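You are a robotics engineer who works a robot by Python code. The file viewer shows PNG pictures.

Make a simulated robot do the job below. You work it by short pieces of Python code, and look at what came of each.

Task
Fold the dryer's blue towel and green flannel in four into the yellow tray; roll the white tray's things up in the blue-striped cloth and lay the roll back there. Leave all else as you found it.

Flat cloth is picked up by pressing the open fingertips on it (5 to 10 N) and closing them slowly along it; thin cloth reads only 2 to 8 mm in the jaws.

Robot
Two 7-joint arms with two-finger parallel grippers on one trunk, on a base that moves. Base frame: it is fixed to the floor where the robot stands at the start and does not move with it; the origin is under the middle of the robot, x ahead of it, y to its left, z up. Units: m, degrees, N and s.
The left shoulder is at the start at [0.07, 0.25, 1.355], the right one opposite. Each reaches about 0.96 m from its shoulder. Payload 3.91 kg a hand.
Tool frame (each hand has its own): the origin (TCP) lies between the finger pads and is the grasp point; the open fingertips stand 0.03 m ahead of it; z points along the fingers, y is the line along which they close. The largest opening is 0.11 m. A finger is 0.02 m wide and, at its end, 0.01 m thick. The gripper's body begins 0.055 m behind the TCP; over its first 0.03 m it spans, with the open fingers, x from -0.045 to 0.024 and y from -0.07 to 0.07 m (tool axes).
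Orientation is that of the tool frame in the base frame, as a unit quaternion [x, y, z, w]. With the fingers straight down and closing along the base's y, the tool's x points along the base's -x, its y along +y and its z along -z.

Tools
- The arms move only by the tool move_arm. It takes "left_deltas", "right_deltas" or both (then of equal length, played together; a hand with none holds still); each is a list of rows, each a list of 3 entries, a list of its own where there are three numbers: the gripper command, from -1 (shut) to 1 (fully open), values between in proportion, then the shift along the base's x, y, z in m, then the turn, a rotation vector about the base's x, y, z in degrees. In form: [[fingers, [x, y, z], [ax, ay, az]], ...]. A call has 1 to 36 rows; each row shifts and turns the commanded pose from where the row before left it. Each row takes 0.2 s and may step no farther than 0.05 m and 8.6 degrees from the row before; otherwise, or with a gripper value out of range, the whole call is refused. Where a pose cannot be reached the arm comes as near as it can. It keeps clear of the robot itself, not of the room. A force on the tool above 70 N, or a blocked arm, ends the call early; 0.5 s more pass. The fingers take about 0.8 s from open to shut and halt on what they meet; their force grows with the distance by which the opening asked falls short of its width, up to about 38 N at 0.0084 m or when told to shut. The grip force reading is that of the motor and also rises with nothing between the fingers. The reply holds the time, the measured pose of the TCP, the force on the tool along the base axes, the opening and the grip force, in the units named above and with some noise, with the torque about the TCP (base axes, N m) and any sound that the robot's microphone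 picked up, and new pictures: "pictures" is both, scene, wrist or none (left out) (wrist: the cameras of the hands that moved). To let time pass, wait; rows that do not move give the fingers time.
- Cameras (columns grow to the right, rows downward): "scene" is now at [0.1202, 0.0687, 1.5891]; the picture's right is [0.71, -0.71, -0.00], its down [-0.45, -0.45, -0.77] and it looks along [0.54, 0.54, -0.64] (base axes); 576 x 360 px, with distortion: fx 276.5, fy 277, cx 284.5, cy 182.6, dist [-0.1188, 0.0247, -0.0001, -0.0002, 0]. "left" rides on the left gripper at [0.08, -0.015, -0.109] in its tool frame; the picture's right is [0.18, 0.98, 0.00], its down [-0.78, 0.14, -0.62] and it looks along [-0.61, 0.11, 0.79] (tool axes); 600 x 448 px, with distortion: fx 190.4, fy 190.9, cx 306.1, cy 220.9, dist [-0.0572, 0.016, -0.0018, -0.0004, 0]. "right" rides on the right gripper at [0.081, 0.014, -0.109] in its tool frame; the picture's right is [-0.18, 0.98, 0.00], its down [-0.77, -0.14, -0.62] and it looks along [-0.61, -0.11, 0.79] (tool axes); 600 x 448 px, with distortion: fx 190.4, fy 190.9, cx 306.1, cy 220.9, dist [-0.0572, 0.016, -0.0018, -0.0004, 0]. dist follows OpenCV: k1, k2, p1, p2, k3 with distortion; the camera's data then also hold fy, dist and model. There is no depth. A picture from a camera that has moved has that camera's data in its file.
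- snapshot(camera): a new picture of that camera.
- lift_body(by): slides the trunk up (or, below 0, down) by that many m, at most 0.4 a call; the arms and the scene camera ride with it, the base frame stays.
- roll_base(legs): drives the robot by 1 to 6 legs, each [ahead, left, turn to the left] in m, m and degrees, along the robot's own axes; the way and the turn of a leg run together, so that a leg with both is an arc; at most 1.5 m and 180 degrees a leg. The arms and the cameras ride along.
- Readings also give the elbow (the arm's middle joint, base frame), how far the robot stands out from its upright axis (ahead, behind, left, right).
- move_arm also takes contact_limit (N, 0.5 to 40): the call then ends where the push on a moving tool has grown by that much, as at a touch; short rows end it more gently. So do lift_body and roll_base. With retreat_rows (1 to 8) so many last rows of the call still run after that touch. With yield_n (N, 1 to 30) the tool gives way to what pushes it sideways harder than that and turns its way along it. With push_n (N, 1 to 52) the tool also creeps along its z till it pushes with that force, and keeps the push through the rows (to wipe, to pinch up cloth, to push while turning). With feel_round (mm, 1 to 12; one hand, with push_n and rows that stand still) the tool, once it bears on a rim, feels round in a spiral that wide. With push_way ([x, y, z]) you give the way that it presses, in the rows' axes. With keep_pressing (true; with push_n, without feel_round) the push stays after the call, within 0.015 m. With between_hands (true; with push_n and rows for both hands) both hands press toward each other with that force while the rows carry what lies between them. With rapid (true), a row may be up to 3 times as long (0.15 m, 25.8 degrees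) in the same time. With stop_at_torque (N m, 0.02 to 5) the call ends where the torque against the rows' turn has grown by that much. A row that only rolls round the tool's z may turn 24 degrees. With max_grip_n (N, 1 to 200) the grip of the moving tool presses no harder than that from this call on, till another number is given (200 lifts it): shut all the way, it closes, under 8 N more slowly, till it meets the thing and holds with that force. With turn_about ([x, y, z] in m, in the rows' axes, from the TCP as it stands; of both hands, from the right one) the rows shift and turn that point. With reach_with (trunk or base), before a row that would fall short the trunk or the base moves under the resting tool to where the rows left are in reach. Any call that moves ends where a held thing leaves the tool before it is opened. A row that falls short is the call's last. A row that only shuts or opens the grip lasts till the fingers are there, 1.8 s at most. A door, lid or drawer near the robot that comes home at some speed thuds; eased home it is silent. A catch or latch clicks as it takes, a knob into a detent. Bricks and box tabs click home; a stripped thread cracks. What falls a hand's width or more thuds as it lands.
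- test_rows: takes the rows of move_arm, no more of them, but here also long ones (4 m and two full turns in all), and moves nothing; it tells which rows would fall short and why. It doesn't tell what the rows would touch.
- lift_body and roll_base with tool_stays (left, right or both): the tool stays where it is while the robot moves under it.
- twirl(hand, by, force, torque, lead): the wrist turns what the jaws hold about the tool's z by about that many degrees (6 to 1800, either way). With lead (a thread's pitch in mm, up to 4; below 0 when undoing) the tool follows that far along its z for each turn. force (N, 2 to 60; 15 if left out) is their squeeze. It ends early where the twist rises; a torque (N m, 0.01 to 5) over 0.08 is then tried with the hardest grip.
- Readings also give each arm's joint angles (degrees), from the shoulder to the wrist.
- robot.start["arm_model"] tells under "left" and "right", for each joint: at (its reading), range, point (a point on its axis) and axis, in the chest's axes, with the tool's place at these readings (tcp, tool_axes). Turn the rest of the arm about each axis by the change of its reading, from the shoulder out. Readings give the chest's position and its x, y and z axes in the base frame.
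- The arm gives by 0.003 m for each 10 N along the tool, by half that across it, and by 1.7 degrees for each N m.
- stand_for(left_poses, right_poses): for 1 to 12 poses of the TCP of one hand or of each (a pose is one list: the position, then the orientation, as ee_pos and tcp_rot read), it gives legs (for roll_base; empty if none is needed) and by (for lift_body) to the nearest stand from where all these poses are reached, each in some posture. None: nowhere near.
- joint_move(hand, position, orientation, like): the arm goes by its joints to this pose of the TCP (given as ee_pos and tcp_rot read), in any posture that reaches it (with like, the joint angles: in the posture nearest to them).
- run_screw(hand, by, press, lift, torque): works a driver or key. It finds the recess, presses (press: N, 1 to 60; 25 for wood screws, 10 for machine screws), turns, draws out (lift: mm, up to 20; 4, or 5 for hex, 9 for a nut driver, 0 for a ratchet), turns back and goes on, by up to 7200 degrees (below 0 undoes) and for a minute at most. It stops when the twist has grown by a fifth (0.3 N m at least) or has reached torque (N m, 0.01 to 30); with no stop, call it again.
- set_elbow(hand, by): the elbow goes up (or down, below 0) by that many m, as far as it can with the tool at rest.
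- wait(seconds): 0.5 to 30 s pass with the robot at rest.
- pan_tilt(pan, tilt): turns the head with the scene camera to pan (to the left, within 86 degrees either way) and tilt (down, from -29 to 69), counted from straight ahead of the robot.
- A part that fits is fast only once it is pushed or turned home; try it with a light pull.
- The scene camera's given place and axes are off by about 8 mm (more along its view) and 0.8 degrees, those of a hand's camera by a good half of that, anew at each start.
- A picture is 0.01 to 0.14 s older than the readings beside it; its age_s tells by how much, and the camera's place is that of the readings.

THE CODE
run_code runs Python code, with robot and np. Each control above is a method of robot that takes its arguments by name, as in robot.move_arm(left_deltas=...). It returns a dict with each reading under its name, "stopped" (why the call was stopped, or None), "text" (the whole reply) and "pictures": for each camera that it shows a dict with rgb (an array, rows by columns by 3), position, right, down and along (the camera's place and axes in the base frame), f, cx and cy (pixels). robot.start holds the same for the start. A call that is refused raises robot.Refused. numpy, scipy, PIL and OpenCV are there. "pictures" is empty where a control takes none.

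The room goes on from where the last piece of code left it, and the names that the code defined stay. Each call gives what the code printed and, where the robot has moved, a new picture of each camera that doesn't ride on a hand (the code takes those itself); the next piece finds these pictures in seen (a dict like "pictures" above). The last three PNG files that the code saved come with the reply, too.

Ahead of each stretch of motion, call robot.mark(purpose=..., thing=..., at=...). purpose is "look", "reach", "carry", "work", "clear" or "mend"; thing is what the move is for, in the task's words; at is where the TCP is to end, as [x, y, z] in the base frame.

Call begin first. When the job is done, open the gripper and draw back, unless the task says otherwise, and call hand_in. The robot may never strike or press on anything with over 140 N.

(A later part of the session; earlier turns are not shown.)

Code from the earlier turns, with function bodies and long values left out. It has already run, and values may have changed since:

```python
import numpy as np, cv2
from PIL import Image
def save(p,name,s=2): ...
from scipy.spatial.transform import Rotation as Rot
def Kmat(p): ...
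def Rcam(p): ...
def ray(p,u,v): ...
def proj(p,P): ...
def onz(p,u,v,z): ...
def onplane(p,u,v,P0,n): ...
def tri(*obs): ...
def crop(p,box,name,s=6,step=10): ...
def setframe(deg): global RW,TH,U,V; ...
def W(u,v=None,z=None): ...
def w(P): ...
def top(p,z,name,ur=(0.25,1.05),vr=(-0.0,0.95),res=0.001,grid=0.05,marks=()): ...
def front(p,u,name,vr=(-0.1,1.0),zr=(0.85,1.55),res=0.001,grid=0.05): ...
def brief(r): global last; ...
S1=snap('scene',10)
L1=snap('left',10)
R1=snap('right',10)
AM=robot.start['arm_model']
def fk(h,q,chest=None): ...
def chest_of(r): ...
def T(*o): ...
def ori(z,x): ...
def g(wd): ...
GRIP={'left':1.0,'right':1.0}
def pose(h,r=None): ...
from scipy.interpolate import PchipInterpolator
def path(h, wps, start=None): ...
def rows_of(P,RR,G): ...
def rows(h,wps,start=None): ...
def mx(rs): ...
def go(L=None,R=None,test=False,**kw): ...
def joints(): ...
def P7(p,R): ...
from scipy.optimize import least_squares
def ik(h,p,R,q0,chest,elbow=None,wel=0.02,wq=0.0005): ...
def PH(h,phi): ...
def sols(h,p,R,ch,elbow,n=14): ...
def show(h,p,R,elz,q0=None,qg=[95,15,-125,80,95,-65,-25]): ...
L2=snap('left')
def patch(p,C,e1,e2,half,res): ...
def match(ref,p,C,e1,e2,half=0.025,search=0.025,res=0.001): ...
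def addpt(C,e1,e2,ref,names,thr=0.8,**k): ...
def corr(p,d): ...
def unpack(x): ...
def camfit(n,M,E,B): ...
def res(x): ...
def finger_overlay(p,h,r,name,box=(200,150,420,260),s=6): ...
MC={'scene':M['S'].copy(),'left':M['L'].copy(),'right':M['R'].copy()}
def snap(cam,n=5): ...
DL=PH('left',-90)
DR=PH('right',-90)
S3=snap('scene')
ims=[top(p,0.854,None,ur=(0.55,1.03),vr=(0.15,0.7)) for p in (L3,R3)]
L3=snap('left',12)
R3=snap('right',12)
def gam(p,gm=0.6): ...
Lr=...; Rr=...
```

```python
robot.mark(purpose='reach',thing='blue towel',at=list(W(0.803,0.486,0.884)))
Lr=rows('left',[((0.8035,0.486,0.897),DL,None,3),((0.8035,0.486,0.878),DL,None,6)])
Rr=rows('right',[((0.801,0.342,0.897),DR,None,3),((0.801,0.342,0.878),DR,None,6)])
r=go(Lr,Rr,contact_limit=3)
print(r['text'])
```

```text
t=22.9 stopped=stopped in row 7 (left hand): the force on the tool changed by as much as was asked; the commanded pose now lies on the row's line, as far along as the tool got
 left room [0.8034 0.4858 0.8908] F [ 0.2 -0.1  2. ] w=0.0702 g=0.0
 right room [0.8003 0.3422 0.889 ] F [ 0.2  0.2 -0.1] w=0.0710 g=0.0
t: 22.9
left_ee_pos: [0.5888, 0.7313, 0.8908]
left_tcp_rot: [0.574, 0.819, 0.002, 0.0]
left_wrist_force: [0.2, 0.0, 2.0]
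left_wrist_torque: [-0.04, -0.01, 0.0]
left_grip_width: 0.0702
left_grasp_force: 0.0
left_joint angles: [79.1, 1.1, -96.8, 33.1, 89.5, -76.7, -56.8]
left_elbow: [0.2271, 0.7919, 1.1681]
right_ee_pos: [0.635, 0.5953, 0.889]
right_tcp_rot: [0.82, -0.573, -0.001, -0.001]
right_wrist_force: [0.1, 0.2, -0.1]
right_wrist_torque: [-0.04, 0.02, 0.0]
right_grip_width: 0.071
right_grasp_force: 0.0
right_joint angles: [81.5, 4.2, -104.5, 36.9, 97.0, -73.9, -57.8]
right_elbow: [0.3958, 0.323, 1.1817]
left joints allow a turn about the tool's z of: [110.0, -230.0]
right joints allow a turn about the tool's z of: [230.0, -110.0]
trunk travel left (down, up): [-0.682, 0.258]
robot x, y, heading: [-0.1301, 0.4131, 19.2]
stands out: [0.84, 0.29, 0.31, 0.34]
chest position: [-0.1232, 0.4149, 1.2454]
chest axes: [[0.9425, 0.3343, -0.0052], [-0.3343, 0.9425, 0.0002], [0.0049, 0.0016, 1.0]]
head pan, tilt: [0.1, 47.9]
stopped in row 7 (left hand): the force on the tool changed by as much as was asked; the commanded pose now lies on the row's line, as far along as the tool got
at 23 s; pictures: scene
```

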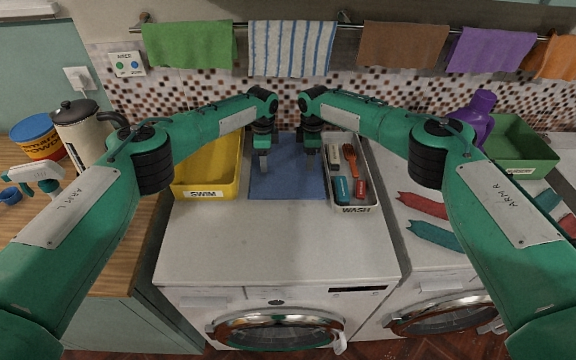

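```python
robot.mark(purpose='work',thing='blue towel',at=list(W(0.803,0.486,0.886)))
Z3=[0.,0.,0.]
def pinch_rows(w0,n0=6,step=0.007):
    ws=list(np.arange(w0-step,0.006,-step))
    return [[g(w0),Z3,Z3]]*n0+[[g(x),Z3,Z3] for x in ws]+[[-1.0,Z3,Z3]]*2
pr=pinch_rows(0.07)
r=go(pr,pr,push_n=7)
print(r['text'])
L4=snap('left'); R4=snap('right'); save(gam(L4),'l.png'); save(gam(R4),'r.png')
```

```text
t=28.6 stopped=None
 left room [0.8034 0.486  0.8899] F [-0.2 -1.3  8.3] w=0.0086 g=38.3
 right room [0.8002 0.3435 0.8846] F [-1.3  1.6  8. ] w=0.0095 g=38.1
t: 28.6
left_ee_pos: [0.5887, 0.7315, 0.8899]
left_tcp_rot: [0.575, 0.818, 0.002, 0.0]
left_wrist_force: [0.3, -1.3, 8.3]
left_mean force: [0.2, -0.66, 6.68]
left_wrist_torque: [-0.05, -0.06, 0.02]
left_grip_width: 0.0086
left_grasp_force: 38.3
left_joint angles: [78.7, 0.4, -96.3, 31.6, 89.1, -76.8, -57.8]
left_elbow: [0.228, 0.7869, 1.1662]
right_ee_pos: [0.6345, 0.5965, 0.8846]
right_tcp_rot: [0.82, -0.573, -0.001, -0.001]
right_wrist_force: [-1.8, 1.1, 8.0]
right_mean force: [-0.32, 0.38, 6.45]
right_wrist_torque: [0.02, 0.02, 0.03]
right_grip_width: 0.0095
right_grasp_force: 38.1
right_joint angles: [80.7, 3.4, -103.9, 35.1, 96.4, -73.9, -58.7]
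right_elbow: [0.394, 0.3279, 1.176]
left joints allow a turn about the tool's z of: [110.0, -230.0]
right joints allow a turn about the tool's z of: [230.0, -110.0]
trunk travel left (down, up): [-0.682, 0.258]
robot x, y, heading: [-0.1301, 0.413, 19.2]
stands out: [0.84, 0.29, 0.31, 0.34]
chest position: [-0.1253, 0.4143, 1.2455]
chest axes: [[0.9425, 0.3343, -0.0033], [-0.3343, 0.9425, 0.0001], [0.0032, 0.001, 1.0]]
head pan, tilt: [0.1, 47.9]
at 29 s; pictures: scene, l.png, r.png
```

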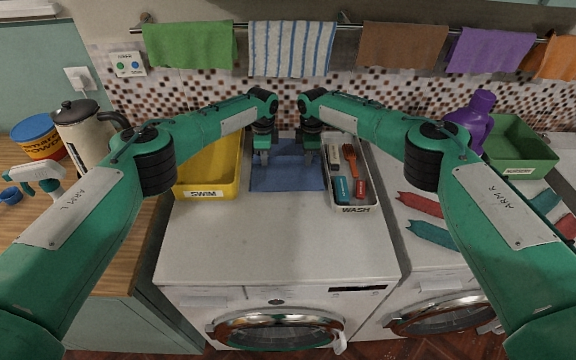

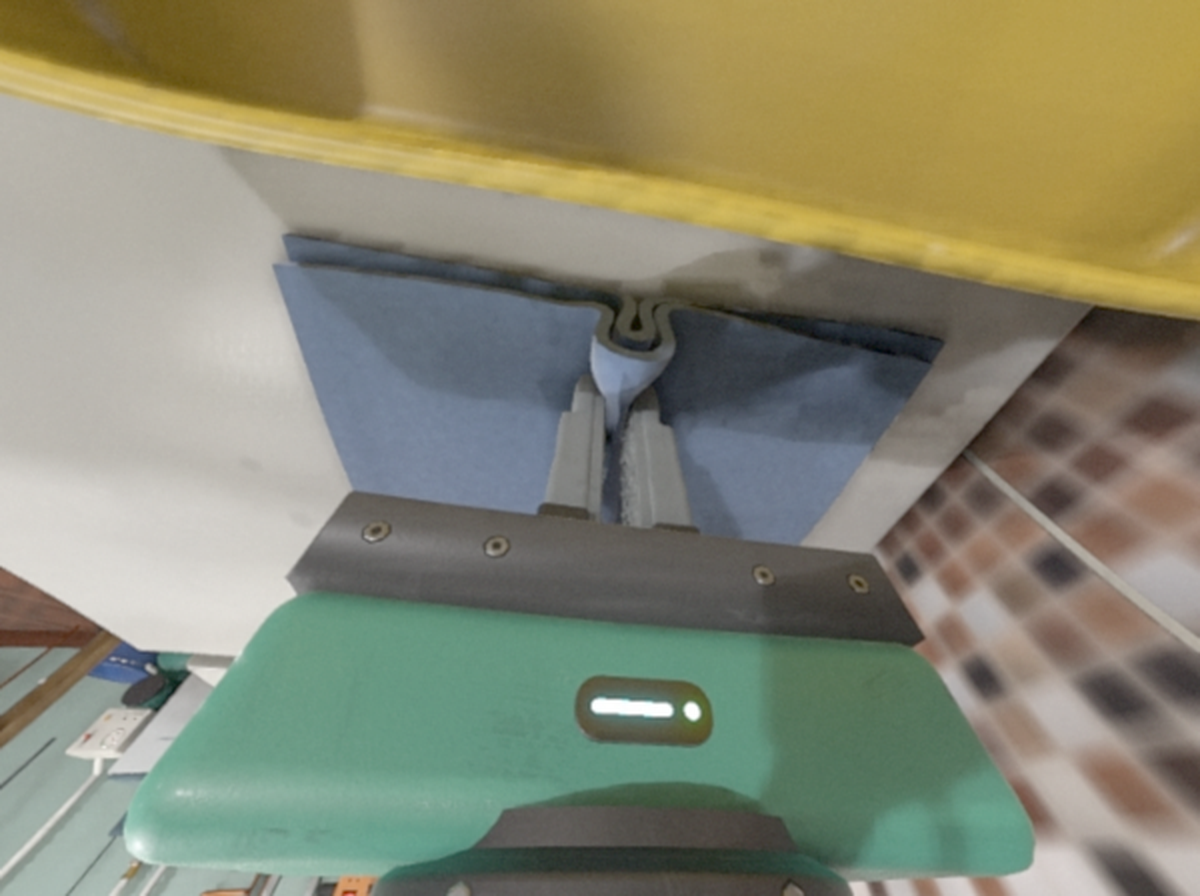

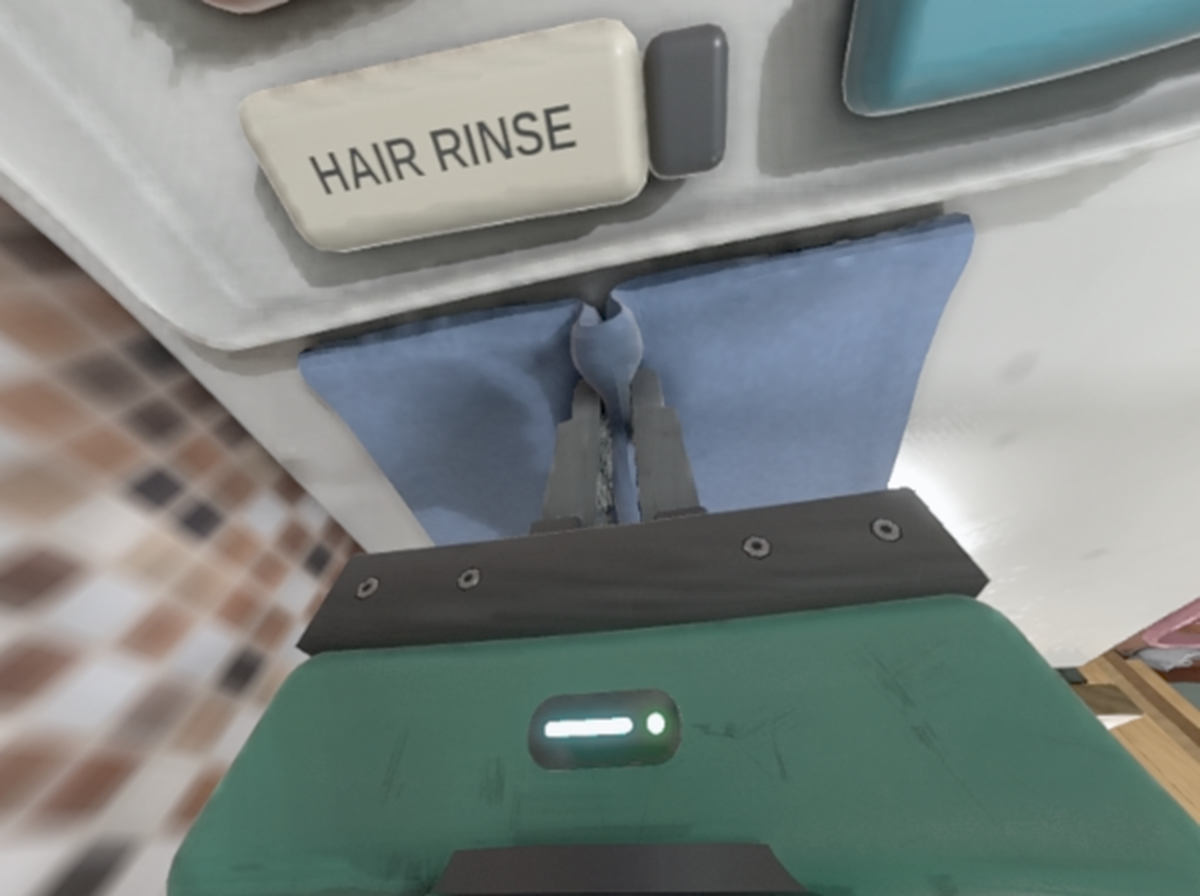

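```python
def tip(h,r=None):
    p,R=pose(h,r); return p+w(R.apply([0,0,0.03]))
def pair_path(wps,frame):
    # wps: (centre of fingertips (room), yaw, tilt, half separation, n); frame: dict of per-hand offsets and start values
    ts=np.cumsum([0]+[x[4] for x in wps]); vals=np.array([frame['cur']]+[list(x[0])+[x[1],x[2],x[3]] for x in wps],float)
    X=PchipInterpolator(ts,vals)(np.arange(ts[-1]+1)); out={}
    for h,sg in(('left',1),('right',-1)):
        P=[];RR=[]
        for x in X:
            Rz=Rot.from_rotvec([0,0,np.radians(x[3])])
            R=Rz*PH(h,x[4]); t=x[:3]+Rz.apply([0,sg*x[5],0])+frame[h]
            P.append(t-w(R.apply([0,0,0.03]))); RR.append(R)
        P=np.array(P); p0,R0_=pose(h); P[0]=p0; RR[0]=R0_
        out[h]=(P,Rot.concatenate(RR))
    return out,X[-1]
def pair_rows(wps,frame,grip=None):
    out,end=pair_path(wps,frame); rs=[]
    for h in('left','right'):
        P,RR=out[h]; G=np.full(len(P),GRIP[h]) if grip is None else np.interp(np.arange(len(P)),*grip)
        rs.append(rows_of(P,RR,G))
    return rs[0],rs[1],end
tl,tr=tip('left'),tip('right'); print(tl,tr)
FR={'left':np.array([0,0,0.005]),'right':np.zeros(3),'cur':[(tl[0]+tr[0])/2,(tl[1]+tr[1])/2,tr[2],0,-90,(tl[1]-tr[1])/2]}
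hs=FR['cur'][5]
w1=[((0.785,0.415,0.925),0,-90,hs,5),((0.72,0.42,1.0),5,-90,hs,5),((0.60,0.47,1.015),45,-90,hs,7),((0.497,0.56,1.0),90,-90,hs,7)]
w2=[((0.497,0.51,0.962),90,-85,hs,3),((0.497,0.385,0.868),90,-58,hs,8)]
Lr,Rr,end=pair_rows(w1+w2,FR); go(Lr,Rr,test=True)
print(w(PH('left',-58).apply([0,0,1])),w((Rot.from_rotvec([0,0,np.pi/2])*PH('left',-58)).apply([0,0,1])))
```

```text
[0.8035 0.4861 0.8599] [0.8003 0.3436 0.8546]
[(np.float64(0.0263), np.float64(8.54), 35), (np.float64(0.0307), np.float64(8.54), 35)]
every row is in reach
[ 0.5299 -0.     -0.848 ] [ 0.      0.5299 -0.848 ]
at 29 s; pictures: scene
```

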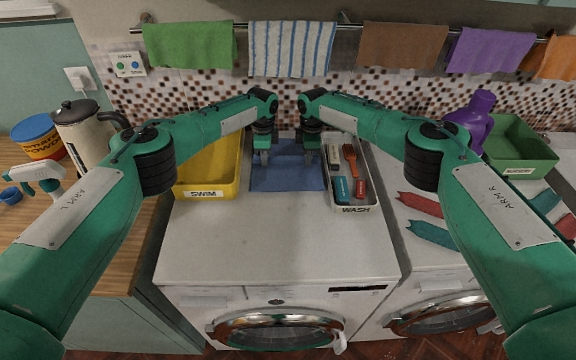

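```python
robot.mark(purpose='work',thing='blue towel',at=list(W(0.425,0.55,1.03)))
w1=[((0.785,0.415,0.925),0,-90,hs,5),((0.72,0.42,1.0),5,-90,hs,5),((0.60,0.46,1.015),45,-90,hs,8),((0.497,0.55,1.0),90,-90,hs,8)]
Lr,Rr,end=pair_rows(w1,FR); print(mx(Lr),mx(Rr))
r=go(Lr,Rr); FR['cur']=list(end); joints()
L5=snap('left'); R5=snap('right'); S5=snap('scene'); save(gam(L5,.8),'l.png'); save(gam(R5,.8),'r.png'); crop(S5,(130,100,400,300),'s.png',4,20)
```

```text
(np.float64(0.024), np.float64(6.13), 26) (np.float64(0.0246), np.float64(6.13), 26)
t=34.3 stopped=None
 left room [0.4262 0.5523 1.0323] F [ 7.6  0.3 -0.8] w=0.0081 g=37.7
 right room [0.5659 0.551  1.0264] F [-7.4  0.2 -0.9] w=0.0086 g=35.9
left [91.7, 39.8, -96.1, 131.5, 87.0, -85.5, 92.4] elbow [0.4136 0.9202 1.255 ]
right [93.7, 1.0, -98.8, 83.6, 94.6, -82.1, -98.2] elbow [0.4876 0.1905 1.2709]
chest [0.0248 0.4342 1.2473]
at 35 s; pictures: scene, l.png, r.png, s.png
```

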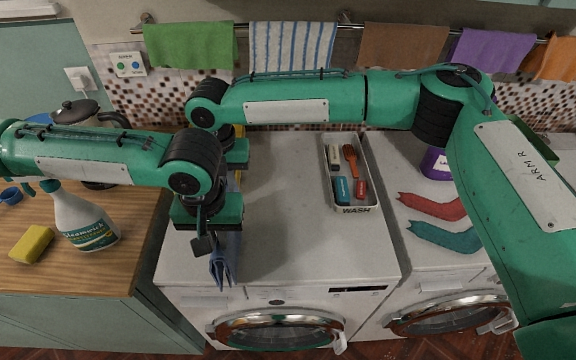

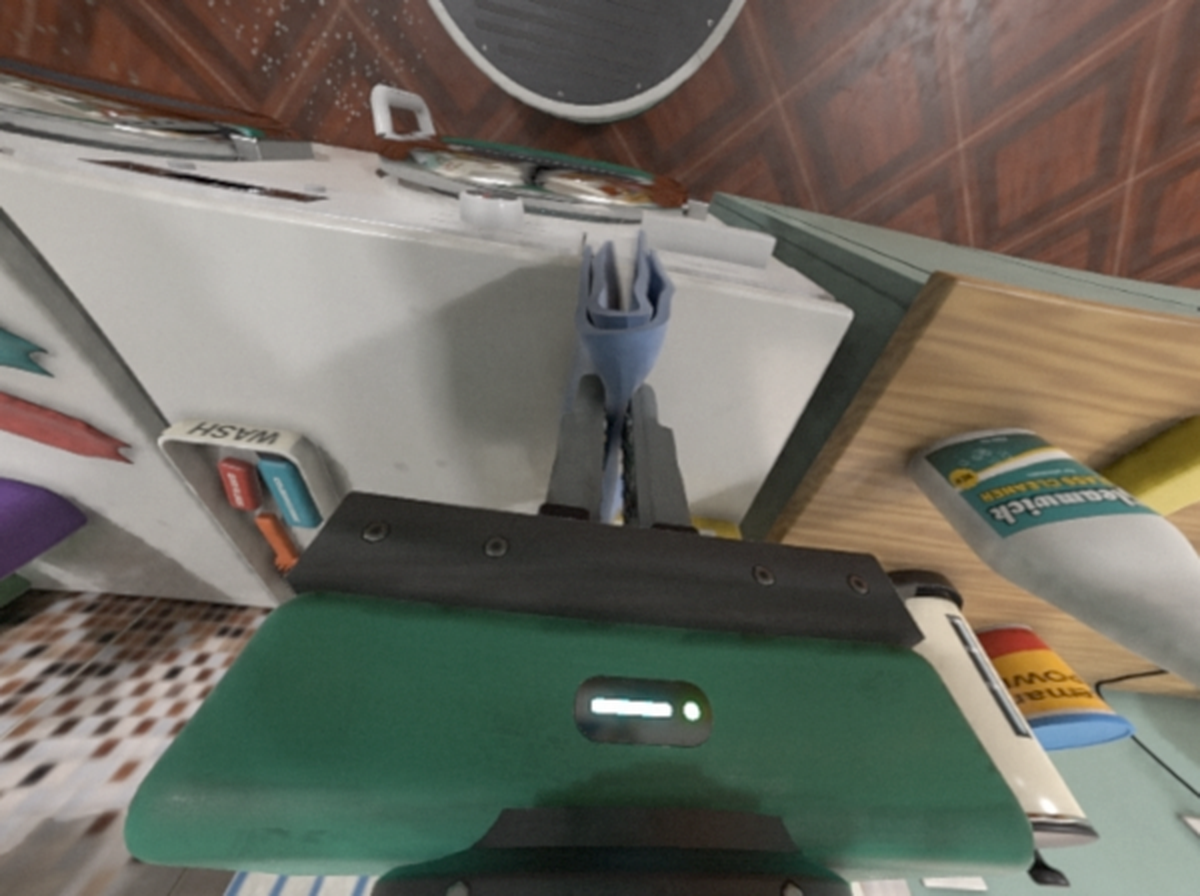

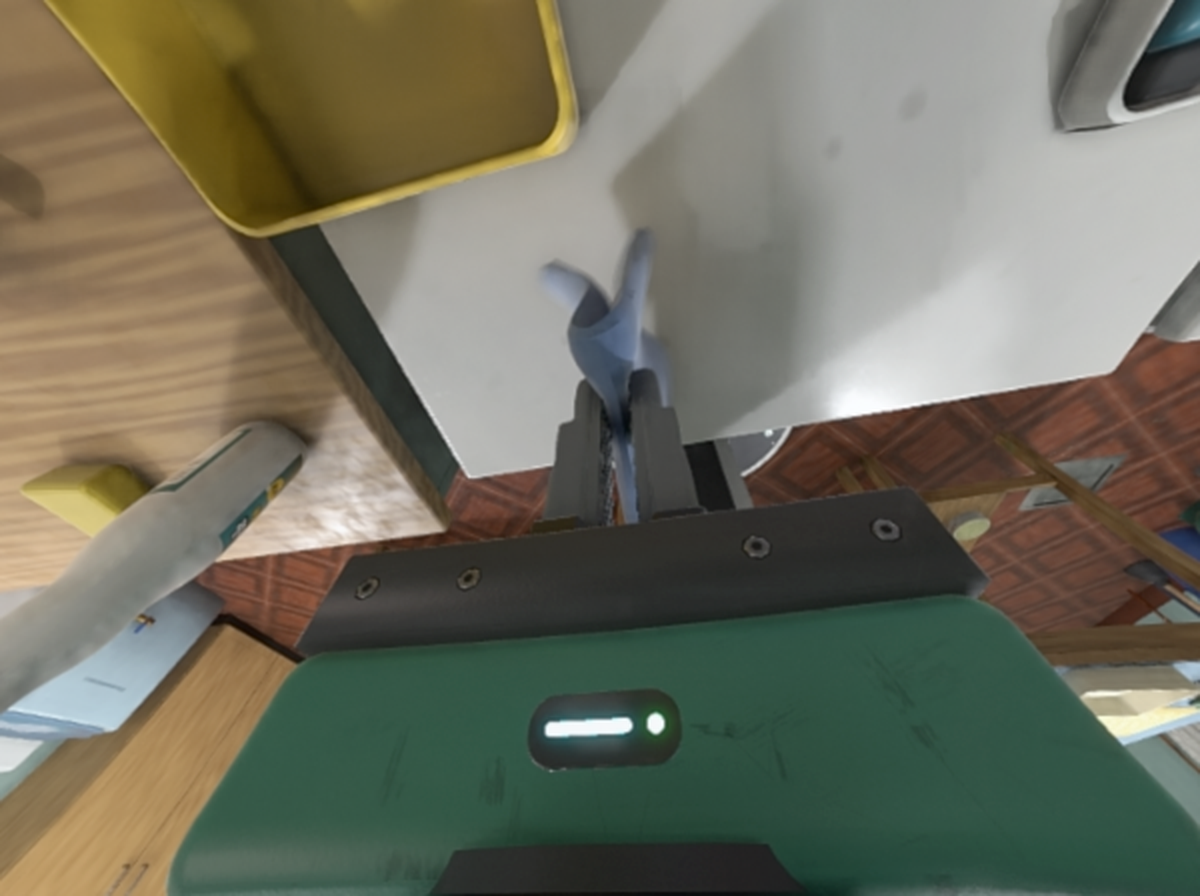

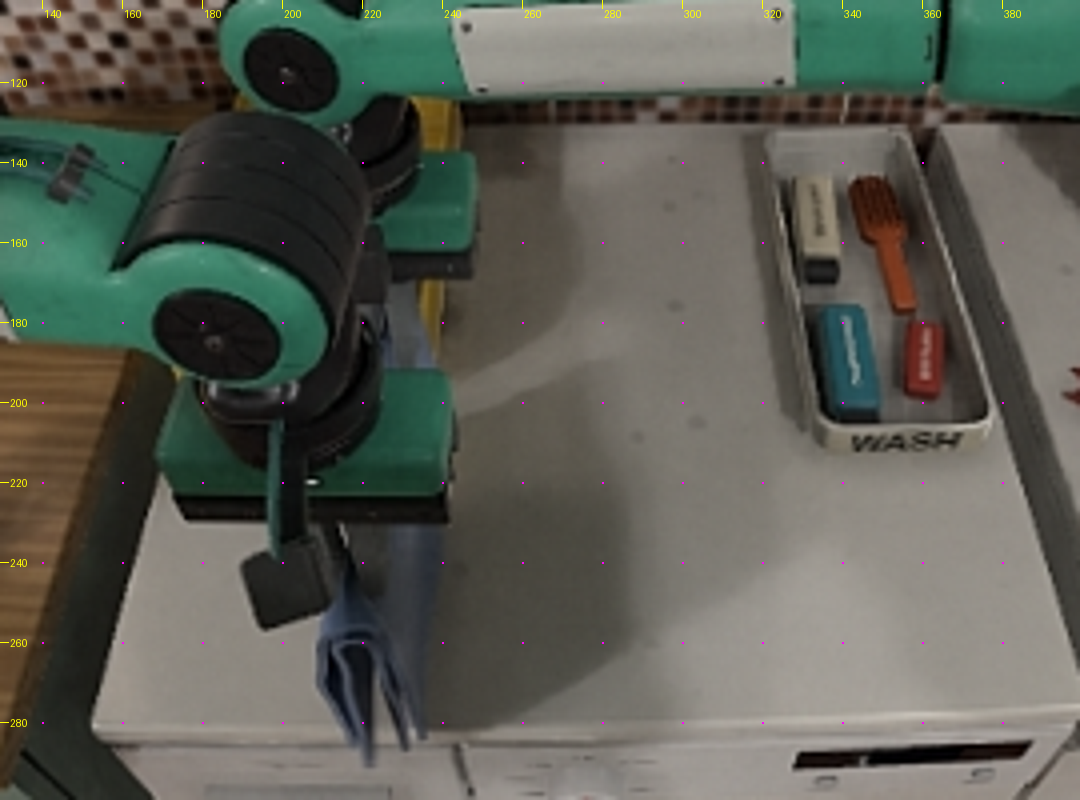

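```python
S1c=corr(S1,MC['scene']); L1c=corr(L1,MC['left']); R1c=corr(R1,MC['right']); S3c=S3
crop(S1,(20,110,170,290),'a.png',5); crop(L1,(260,110,380,280),'b.png',5); crop(R1,(410,100,570,250),'c.png',5)
def ik3(h,p,R,q0,chest,j3):
    m=AM[h]; lo,hi=np.array(m['range']).T; Pb=W(p); Rm=R.as_matrix()
    def f(q):
        t,Rt,P,A=fk(h,q,chest)
        return np.concatenate([(t-Pb),0.3*Rot.from_matrix(Rt@Rm.T).as_rotvec(),[0.01*np.radians(q[2]-j3)]])
    s=least_squares(f,np.clip(np.array(q0,float),lo+.5,hi-.5),bounds=(lo,hi),x_scale=50,max_nfev=40)
    t,Rt,P,A=fk(h,s.x,chest); return s.x,np.linalg.norm(t-Pb),w(P)
hs2=hs-0.003
w2=[((0.497,0.50,0.960),90,-85,hs2,4),((0.497,0.375,0.868),90,-58,hs2,9)]
out,_=pair_path(w2,FR); q=np.array(last['left_joint angles']); ch=chest_of(last)
for i in range(0,14,2):
    q,e,P=ik3('left',out['left'][0][i],out['left'][1][i],q,ch,-96); print(np.round(q),round(e,4),P[3],P[5])
```

```text
[ 91.  40. -96. 131.  87. -86.  92.] 0.0 [0.4137 0.9213 1.2527] [0.425  0.5521 1.2223]
[ 89.  34. -96. 128.  85. -87.  94.] 0.0 [0.4367 0.8868 1.2367] [0.4277 0.5177 1.205 ]
[ 85.  28. -96. 124.  83. -91.  97.] 0.0 [0.4554 0.8491 1.2156] [0.4287 0.4808 1.1842]
[ 82.  21. -96. 120.  80. -95.  99.] 0.0 [0.4695 0.8063 1.1918] [0.4287 0.4392 1.1621]
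[  78.   14.  -96.  114.   79. -100.  101.] 0.0 [0.4773 0.7588 1.1654] [0.4287 0.3925 1.1377]
[  74.    7.  -96.  106.   77. -107.  101.] 0.0 [0.477  0.7079 1.1366] [0.4287 0.3414 1.11  ]
[  70.   -1.  -96.   96.   74. -114.  100.] 0.0 [0.4668 0.6542 1.1061] [0.4287 0.2867 1.0778]
at 35 s; pictures: a.png, b.png, c.png
```

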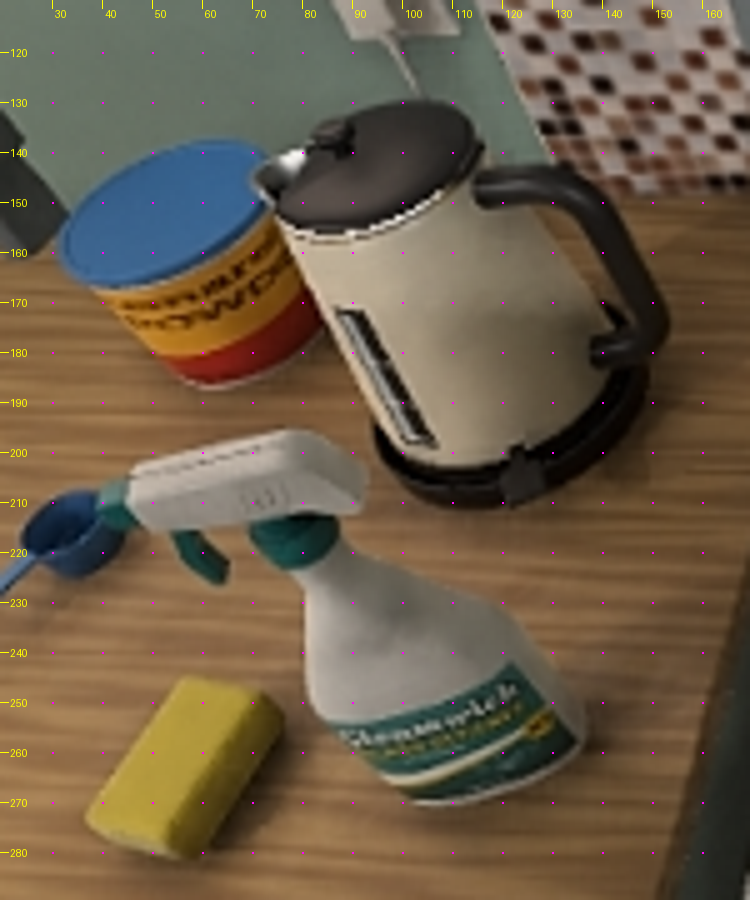

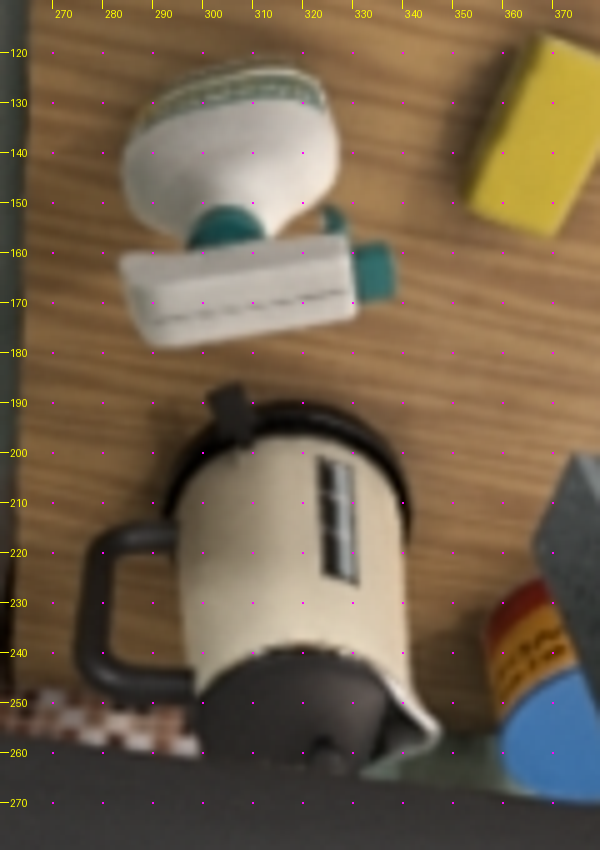

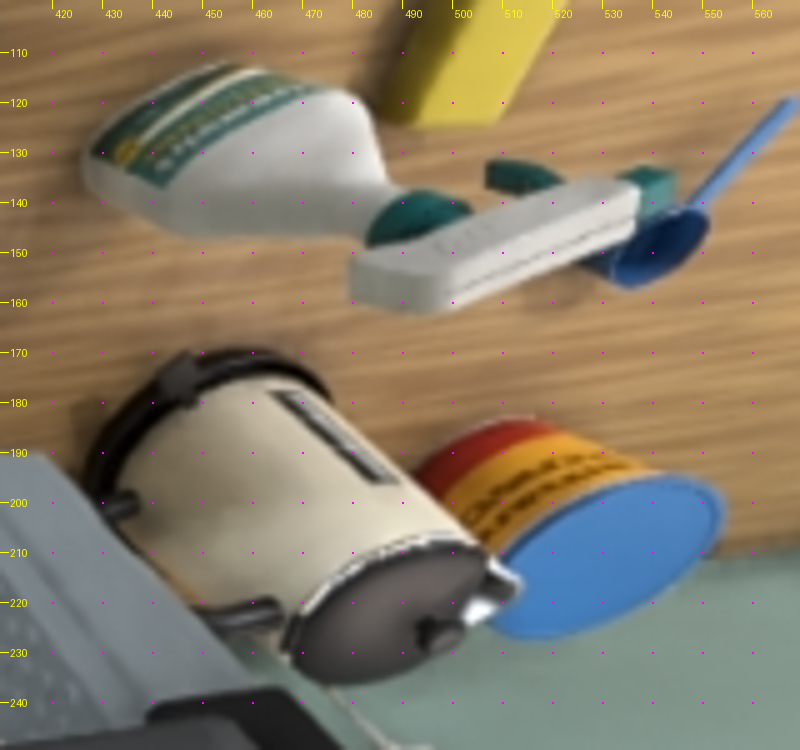

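```python
print('spray end',T((S1c,92,208),(L1c,284,163),(R1c,480,155)),'top',T((S1c,80,197),(L1c,291,174),(R1c,498,158)))
print('kettle handle',T((S1c,135,146),(L1c,277,245)),'knob',T((S1c,86,136),(R1c,498,227)))
robot.mark(purpose='work',thing='blue towel',at=list(W(0.428,0.36,0.895)))
r=robot.set_elbow(hand='left',by=0.07); brief(r); joints()
hs2=hs-0.0045
w2=[((0.497,0.50,0.960),90,-85,hs2,4),((0.497,0.375,0.870),90,-58,hs2,9)]
Lr,Rr,end=pair_rows(w2,FR); go(Lr,Rr,test=True)
print(w(onz(L5,250,127,0.85)),w(onz(L5,400,148,0.85)),w(onz(L5,100,104,0.85)))
```

```text
spray end (array([0.5053, 0.8498, 1.1142]), [0.0015, 0.0025, 0.0013]) top (array([0.5083, 0.8653, 1.1457]), [0.0042, 0.0011, 0.0033])
kettle handle (array([0.7562, 0.8526, 1.0785]), [0.0005, 0.0005]) knob (array([0.7365, 0.9683, 1.1349]), [0.0004, 0.0004])
t=36.0 stopped=None
 left room [0.4262 0.5523 1.0318] F [ 6.9  0.3 -0.4] w=0.0081 g=38.1
 right room [0.5656 0.5506 1.0263] F [-6.8  0.1 -0.5] w=0.0086 g=35.9
left [103.8, 37.7, -109.1, 131.5, 90.6, -75.1, 92.5] elbow [0.4137 0.9082 1.3199]
right [93.7, 1.0, -98.9, 83.7, 94.6, -82.1, -98.1] elbow [0.4876 0.1905 1.2709]
chest [0.025  0.4337 1.2474]
[(np.float64(0.0199), np.float64(4.09), 13), (np.float64(0.0199), np.float64(4.09), 13)]
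every row is in reach
[0.4187 0.4694 0.85  ] [0.407  0.6906 0.85  ] [0.4236 0.2678 0.85  ]
at 36 s; pictures: scene
```

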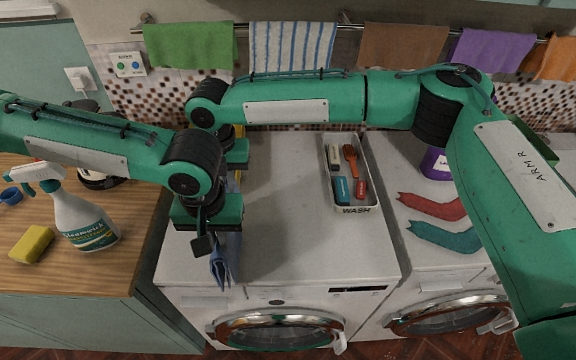

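```python
w2=[((0.494,0.50,0.960),90,-85,hs2,4),((0.492,0.375,0.872),90,-58,hs2,10)]
Lr,Rr,end=pair_rows(w2,FR); r=go(Lr,Rr); FR['cur']=list(end); joints()
L5=snap('left'); R5=snap('right'); S5=snap('scene'); save(gam(L5,.8),'l.png'); save(gam(R5,.8),'r.png'); crop(S5,(170,150,400,320),'s.png',4,20)
```

```text
t=40.1 stopped=None
 left room [0.4248 0.358  0.9022] F [ 5.   0.4 -0.2] w=0.0081 g=37.8
 right room [0.5598 0.3572 0.8967] F [-5.2  0.3 -0.6] w=0.0086 g=35.6
left [90.1, -11.2, -117.6, 91.8, 96.4, -93.0, 102.2] elbow [0.4802 0.5829 1.2379]
right [74.3, 39.9, -97.9, 103.7, 89.8, -46.9, -121.9] elbow [ 0.3926 -0.0619  1.157 ]
chest [0.0253 0.4311 1.2465]
at 40 s; pictures: scene, l.png, r.png, s.png
```

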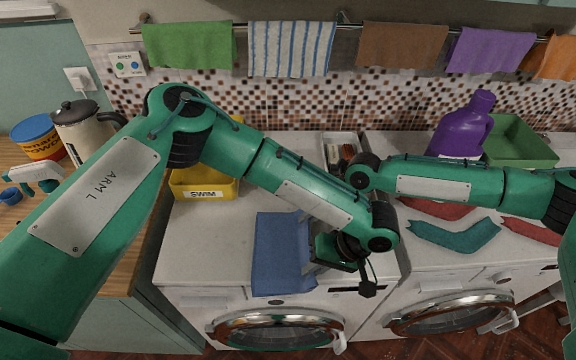

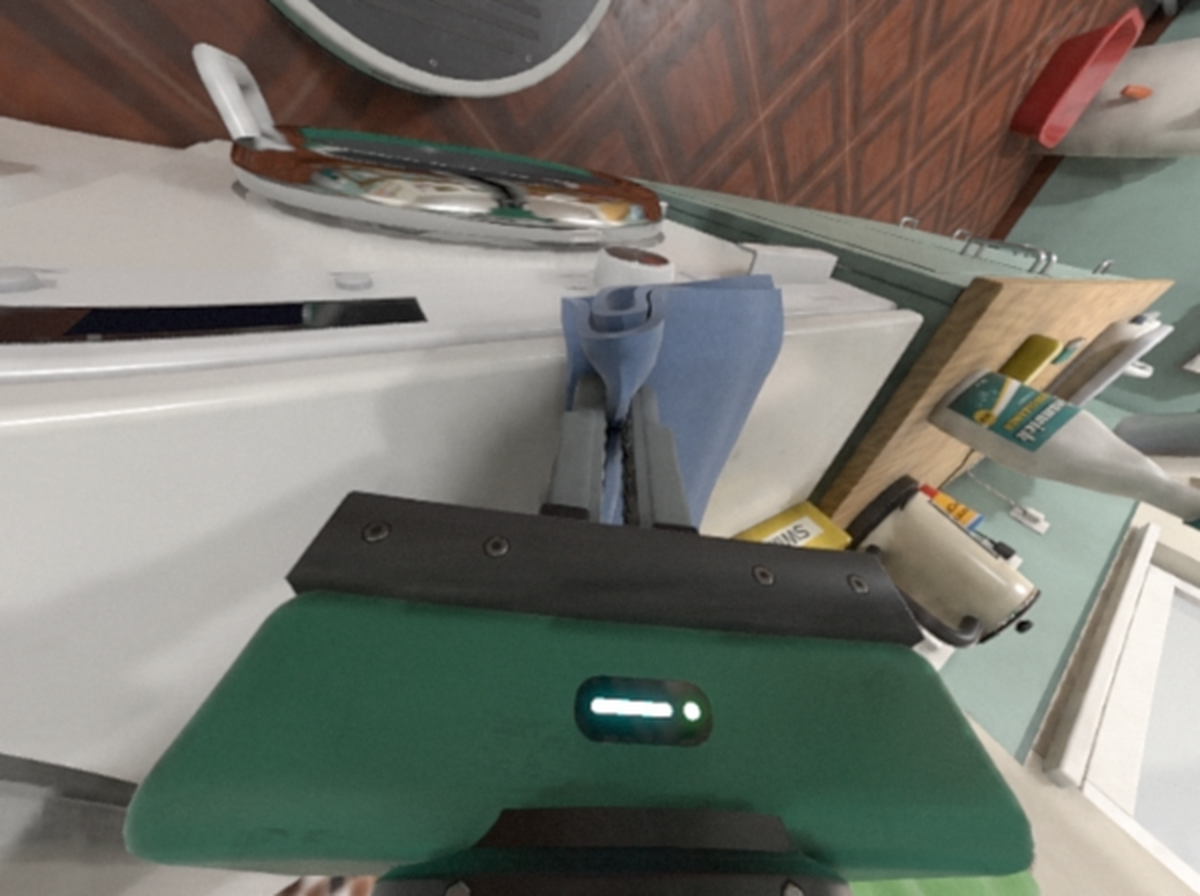

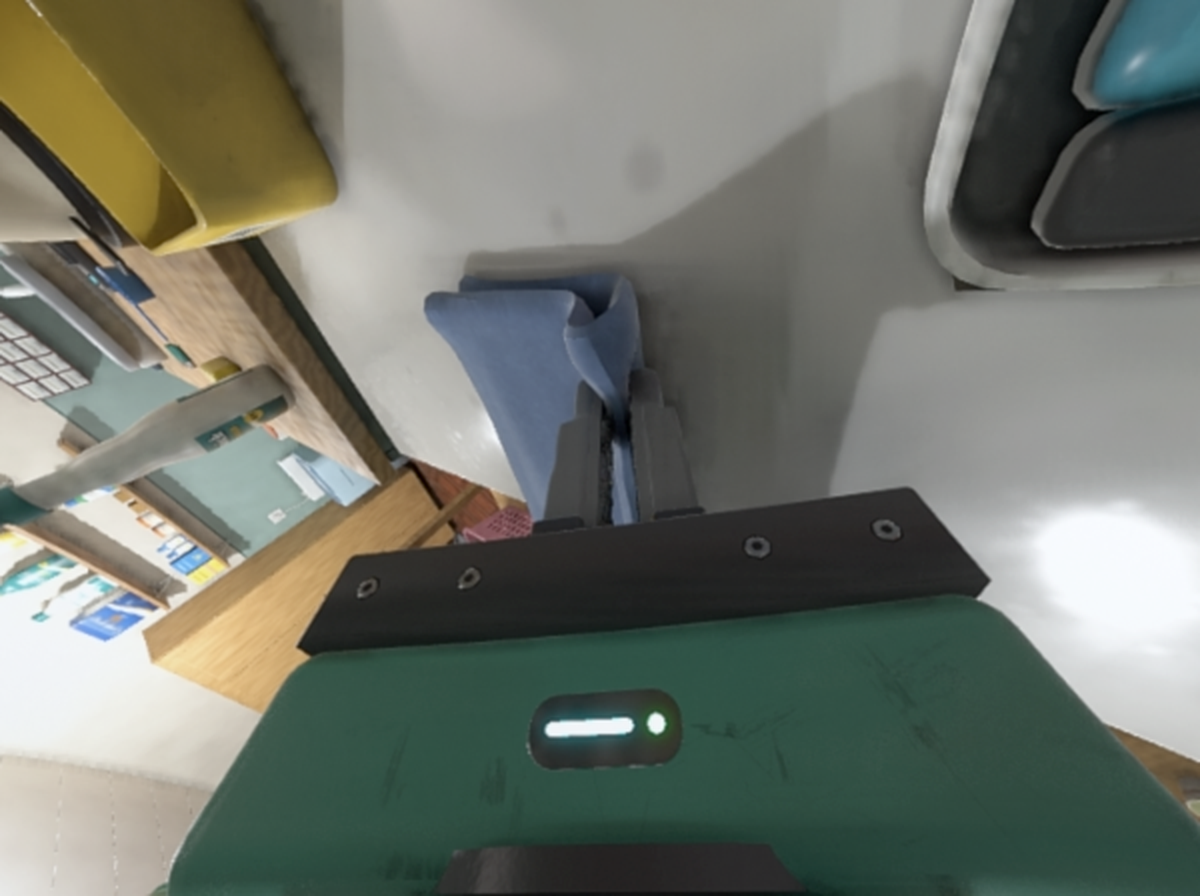

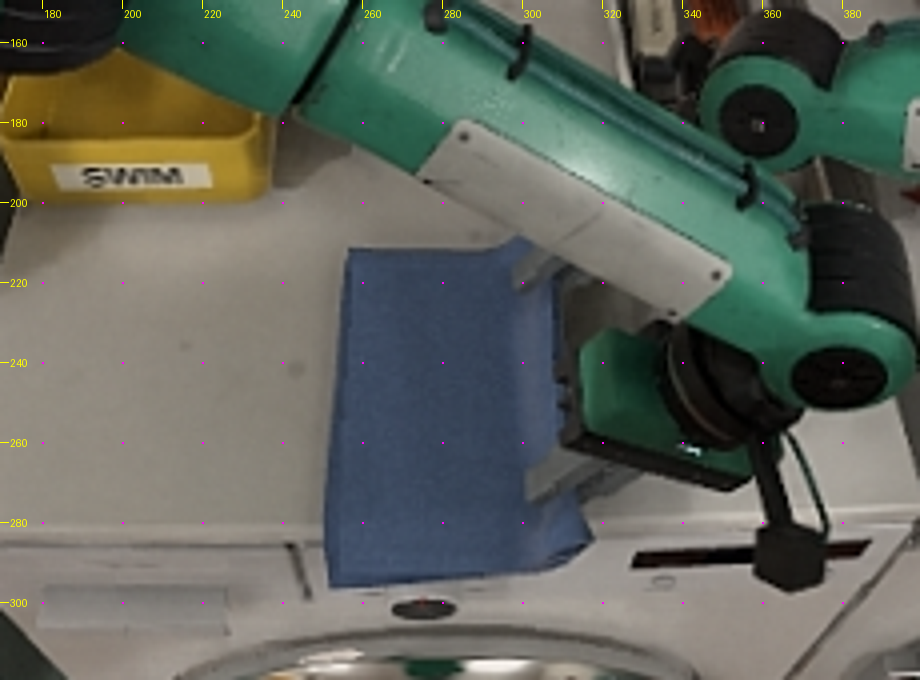

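```python
ch=chest_of(last)
def tcp_of(t,R): return np.array(t,float)-w(R.apply([0,0,0.03]))
for h,sg in(('left',1),('right',-1)):
    for t,phi in (((0.38,0.425,0.86),0),((0.412,0.425,0.86),0),((0.412,0.425,0.86),-15),((0.55,0.55,1.13),-20),((0.90,0.655,1.06),-10),((0.72,0.655,0.875),-68)):
        R=PH(h,phi); p=tcp_of(np.array(t)+[0,sg*0.05,0],R); o=[]
        for j3 in (-90,-115,-135):
            q,e,P=ik3(h,p,R,[80,20,j3,100,30,-80,20],ch,j3); o.append('%s %.3f %s'%(np.round(q).astype(int),e,np.round(P[3],2)))
        print(h,t,phi,' | '.join(o))
```

```text
left (0.38, 0.425, 0.86) 0 [ 10  27 -90 116 -80 -90   1] 0.000 [0.16 0.84 0.89] | [  33   23 -115  116  -66 -112    8] 0.000 [0.29 0.81 0.93] | [  36   21 -118  116  -64 -115   10] 0.000 [0.31 0.81 0.93]
left (0.412, 0.425, 0.86) 0 [ 15  27 -90 115 -75 -90   2] 0.000 [0.19 0.84 0.89] | [  37   23 -115  115  -61 -111   11] 0.000 [0.32 0.81 0.94] | [  41   21 -120  115  -57 -115   14] 0.000 [0.34 0.8  0.96]
left (0.412, 0.425, 0.86) -15 [ 18  27 -90 123 -57 -94  -5] 0.000 [0.21 0.85 0.9 ] | [  43   22 -115  123  -42 -112   12] 0.000 [0.34 0.81 0.96] | [  47   21 -119  123  -39 -115   15] 0.000 [0.36 0.8  0.98]
left (0.55, 0.55, 1.13) -20 [ 81  49 -90 144  11 -96   1] 0.012 [0.37 0.97 1.2 ] | [ 105   45 -115  144   16  -92   19] 0.012 [0.38 0.95 1.31] | [ 123   35 -135  144   20  -86   36] 0.012 [0.38 0.9  1.42]
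left (0.9, 0.655, 1.06) -10 [ 76  42 -90  82  -6 -40   5] 0.000 [0.4  0.93 1.17] | [  91   39 -115   82   -7  -42   25] 0.000 [0.42 0.91 1.25] | [ 102   33 -135   82   -7  -43   42] 0.000 [0.43 0.88 1.31]
left (0.72, 0.655, 0.875) -68 [ 73  46 -90  91  60 -63 -38] 0.000 [0.37 0.95 1.16] | [  90   44 -115   91   69  -51  -31] 0.000 [0.4  0.94 1.24] | [ 102   37 -135   91   76  -40  -26] 0.000 [0.42 0.91 1.3 ]
right (0.38, 0.425, 0.86) 0 [ 10  28 -90 117 -80 -89   2] 0.000 [0.15 0.01 0.89] | [  33   24 -115  117  -66 -111    8] 0.000 [0.28 0.03 0.93] | [  37   22 -120  117  -63 -115   10] 0.000 [0.31 0.04 0.94]
right (0.412, 0.425, 0.86) 0 [ 15  28 -90 116 -75 -89   3] 0.000 [0.18 0.01 0.9 ] | [  37   24 -115  116  -62 -110   11] 0.000 [0.31 0.03 0.94] | [  43   21 -121  116  -57 -115   14] 0.000 [0.34 0.05 0.96]
right (0.412, 0.425, 0.86) -15 [ 18  29 -90 124 -57 -92  -5] 0.000 [0.2 0.  0.9] | [  43   24 -115  124  -43 -111   11] 0.000 [0.33 0.03 0.96] | [  48   21 -121  124  -38 -115   16] 0.000 [0.36 0.05 0.99]
right (0.55, 0.55, 1.13) -20 [  82    5  -91  122   13 -115    7] 0.000 [0.49 0.16 1.19] | [ 116   -3 -115  122   42  -97   41] 0.000 [0.45 0.21 1.41] | [ 139  -17 -129  122   55  -75   60] 0.000 [0.35 0.31 1.52]
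right (0.9, 0.655, 1.06) -10 [ 76 -18 -90  35  -5 -53   3] 0.000 [0.45 0.32 1.16] | [  85  -20 -115   35   16  -52   14] 0.000 [0.46 0.33 1.2 ] | [  89  -23 -130   35   29  -50   21] 0.000 [0.45 0.35 1.23]
right (0.72, 0.655, 0.875) -68 [ 73 -13 -90  50  54 -73 -22] 0.000 [0.46 0.29 1.13] | [  85  -16 -115   50   79  -61  -16] 0.000 [0.47 0.3  1.21] | [  94  -21 -135   50  102  -50  -16] 0.000 [0.46 0.34 1.26]
at 40 s; pictures: none, as the robot has not moved
```

```python
for h,sg in(('left',1),):
    for t,phi in (((0.37,0.425,0.875),-25),((0.412,0.425,0.86),-25),((0.412,0.425,0.86),-35),((0.46,0.43,1.0),-45),((0.50,0.47,1.10),-55),((0.60,0.60,1.13),-45),((0.75,0.655,1.12),-30)):
        R=PH(h,phi); p=tcp_of(np.array(t)+[0,sg*0.05,0],R); o=[]
        for j3 in (-110,-125,-140):
            q,e,P=ik3(h,p,R,[80,20,j3,100,30,-80,20],ch,j3); o.append('%s %.3f %s'%(np.round(q).astype(int),e,np.round(P[3],2)))
        print(h,t,phi,' | '.join(o))
print('near-left corner',T((S5,252,295.5),(L5,389,145)), 'far-left',T((S5,256.5,211.5),(R5,213,148)))
```

```text
left (0.37, 0.425, 0.875) -25 [  37   23 -110  131  -38 -115    5] 0.000 [0.32 0.81 0.94] | [  37   23 -110  131  -38 -115    5] 0.000 [0.32 0.81 0.94] | [  37   23 -110  131  -38 -115    5] 0.000 [0.32 0.81 0.94]
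left (0.412, 0.425, 0.86) -25 [  43   24 -110  128  -31 -110   10] 0.000 [0.34 0.82 0.97] | [  53   20 -119  128  -22 -115   20] 0.000 [0.39 0.79 1.01] | [  53   20 -120  128  -22 -115   20] 0.000 [0.39 0.79 1.01]
left (0.412, 0.425, 0.86) -35 [  50   23 -110  131  -14 -110   14] 0.000 [0.38 0.82 1.  ] | [  66   15 -125  131    1 -113   34] 0.000 [0.45 0.76 1.08] | [  83    0 -140  131   19 -108   60] 0.000 [0.49 0.66 1.18]
left (0.46, 0.43, 1.0) -45 [  91   20 -110  140   37 -101   32] 0.000 [0.48 0.8  1.25] | [ 110   11 -125  140   44  -87   49] 0.000 [0.47 0.73 1.37] | [ 132  -10 -140  140   47  -63   73] 0.000 [0.39 0.59 1.5 ]
left (0.5, 0.47, 1.1) -55 [ 117   31 -110  137   68  -79   19] 0.000 [0.41 0.87 1.4 ] | [ 133   24 -125  137   71  -64   25] 0.000 [0.38 0.83 1.49] | [ 148   11 -140  137   72  -43   34] 0.000 [0.32 0.74 1.58]
left (0.6, 0.6, 1.13) -45 [ 114   55 -110  131   55  -72   -5] 0.000 [0.32 0.99 1.34] | [ 127   51 -125  131   56  -64    0] 0.000 [0.31 0.98 1.39] | [ 139   44 -140  131   56  -55    8] 0.000 [0.3  0.94 1.46]
left (0.75, 0.655, 1.12) -30 [ 104   55 -110  111   33  -55   -8] 0.000 [0.34 0.99 1.3 ] | [ 115   51 -125  111   33  -50    1] 0.000 [0.34 0.98 1.35] | [ 126   45 -140  111   31  -45   13] 0.000 [0.34 0.95 1.41]
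near-left corner (array([0.3856, 0.4952, 0.8483]), [0.0041, 0.0041]) far-left (array([0.5981, 0.4929, 0.8677]), [0.0039, 0.0039])
at 40 s; pictures: none, as the robot has not moved
```

```python
robot.mark(purpose='clear',thing='blue towel',at=list(W(0.42,0.31,0.96)))
w3=[((0.492,0.367,0.870),90,-54,hs2,2),((0.492,0.360,0.872),90,-54,hs2,2),((0.492,0.325,0.895),90,-54,hs2,3),((0.492,0.315,0.935),90,-58,hs2+0.005,3)]
Lr,Rr,end=pair_rows(w3,FR,grip=([0,2,4,10],[-1,-1,g(0.03),g(0.045)])); r=go(Lr,Rr); FR['cur']=list(end); joints()
L5=snap('left'); R5=snap('right'); S5=snap('scene'); save(gam(L5,.8),'l.png'); save(gam(R5,.8),'r.png'); crop(S5,(170,150,400,320),'s.png',4,20)
```

```text
t=43.1 stopped=None
 left room [0.4194 0.2981 0.9651] F [-0.1  0.1 -0.4] w=0.0451 g=0.1
 right room [0.5662 0.3002 0.9597] F [-0.1 -0.1 -0.4] w=0.0454 g=0.1
left [93.8, -17.7, -111.3, 85.3, 102.3, -99.6, 101.0] elbow [0.4656 0.5394 1.2649]
right [78.6, 48.0, -94.2, 107.0, 98.5, -53.2, -128.1] elbow [ 0.3622 -0.1042  1.1899]
chest [0.0249 0.4298 1.2466]
at 43 s; pictures: scene, l.png, r.png, s.png
```

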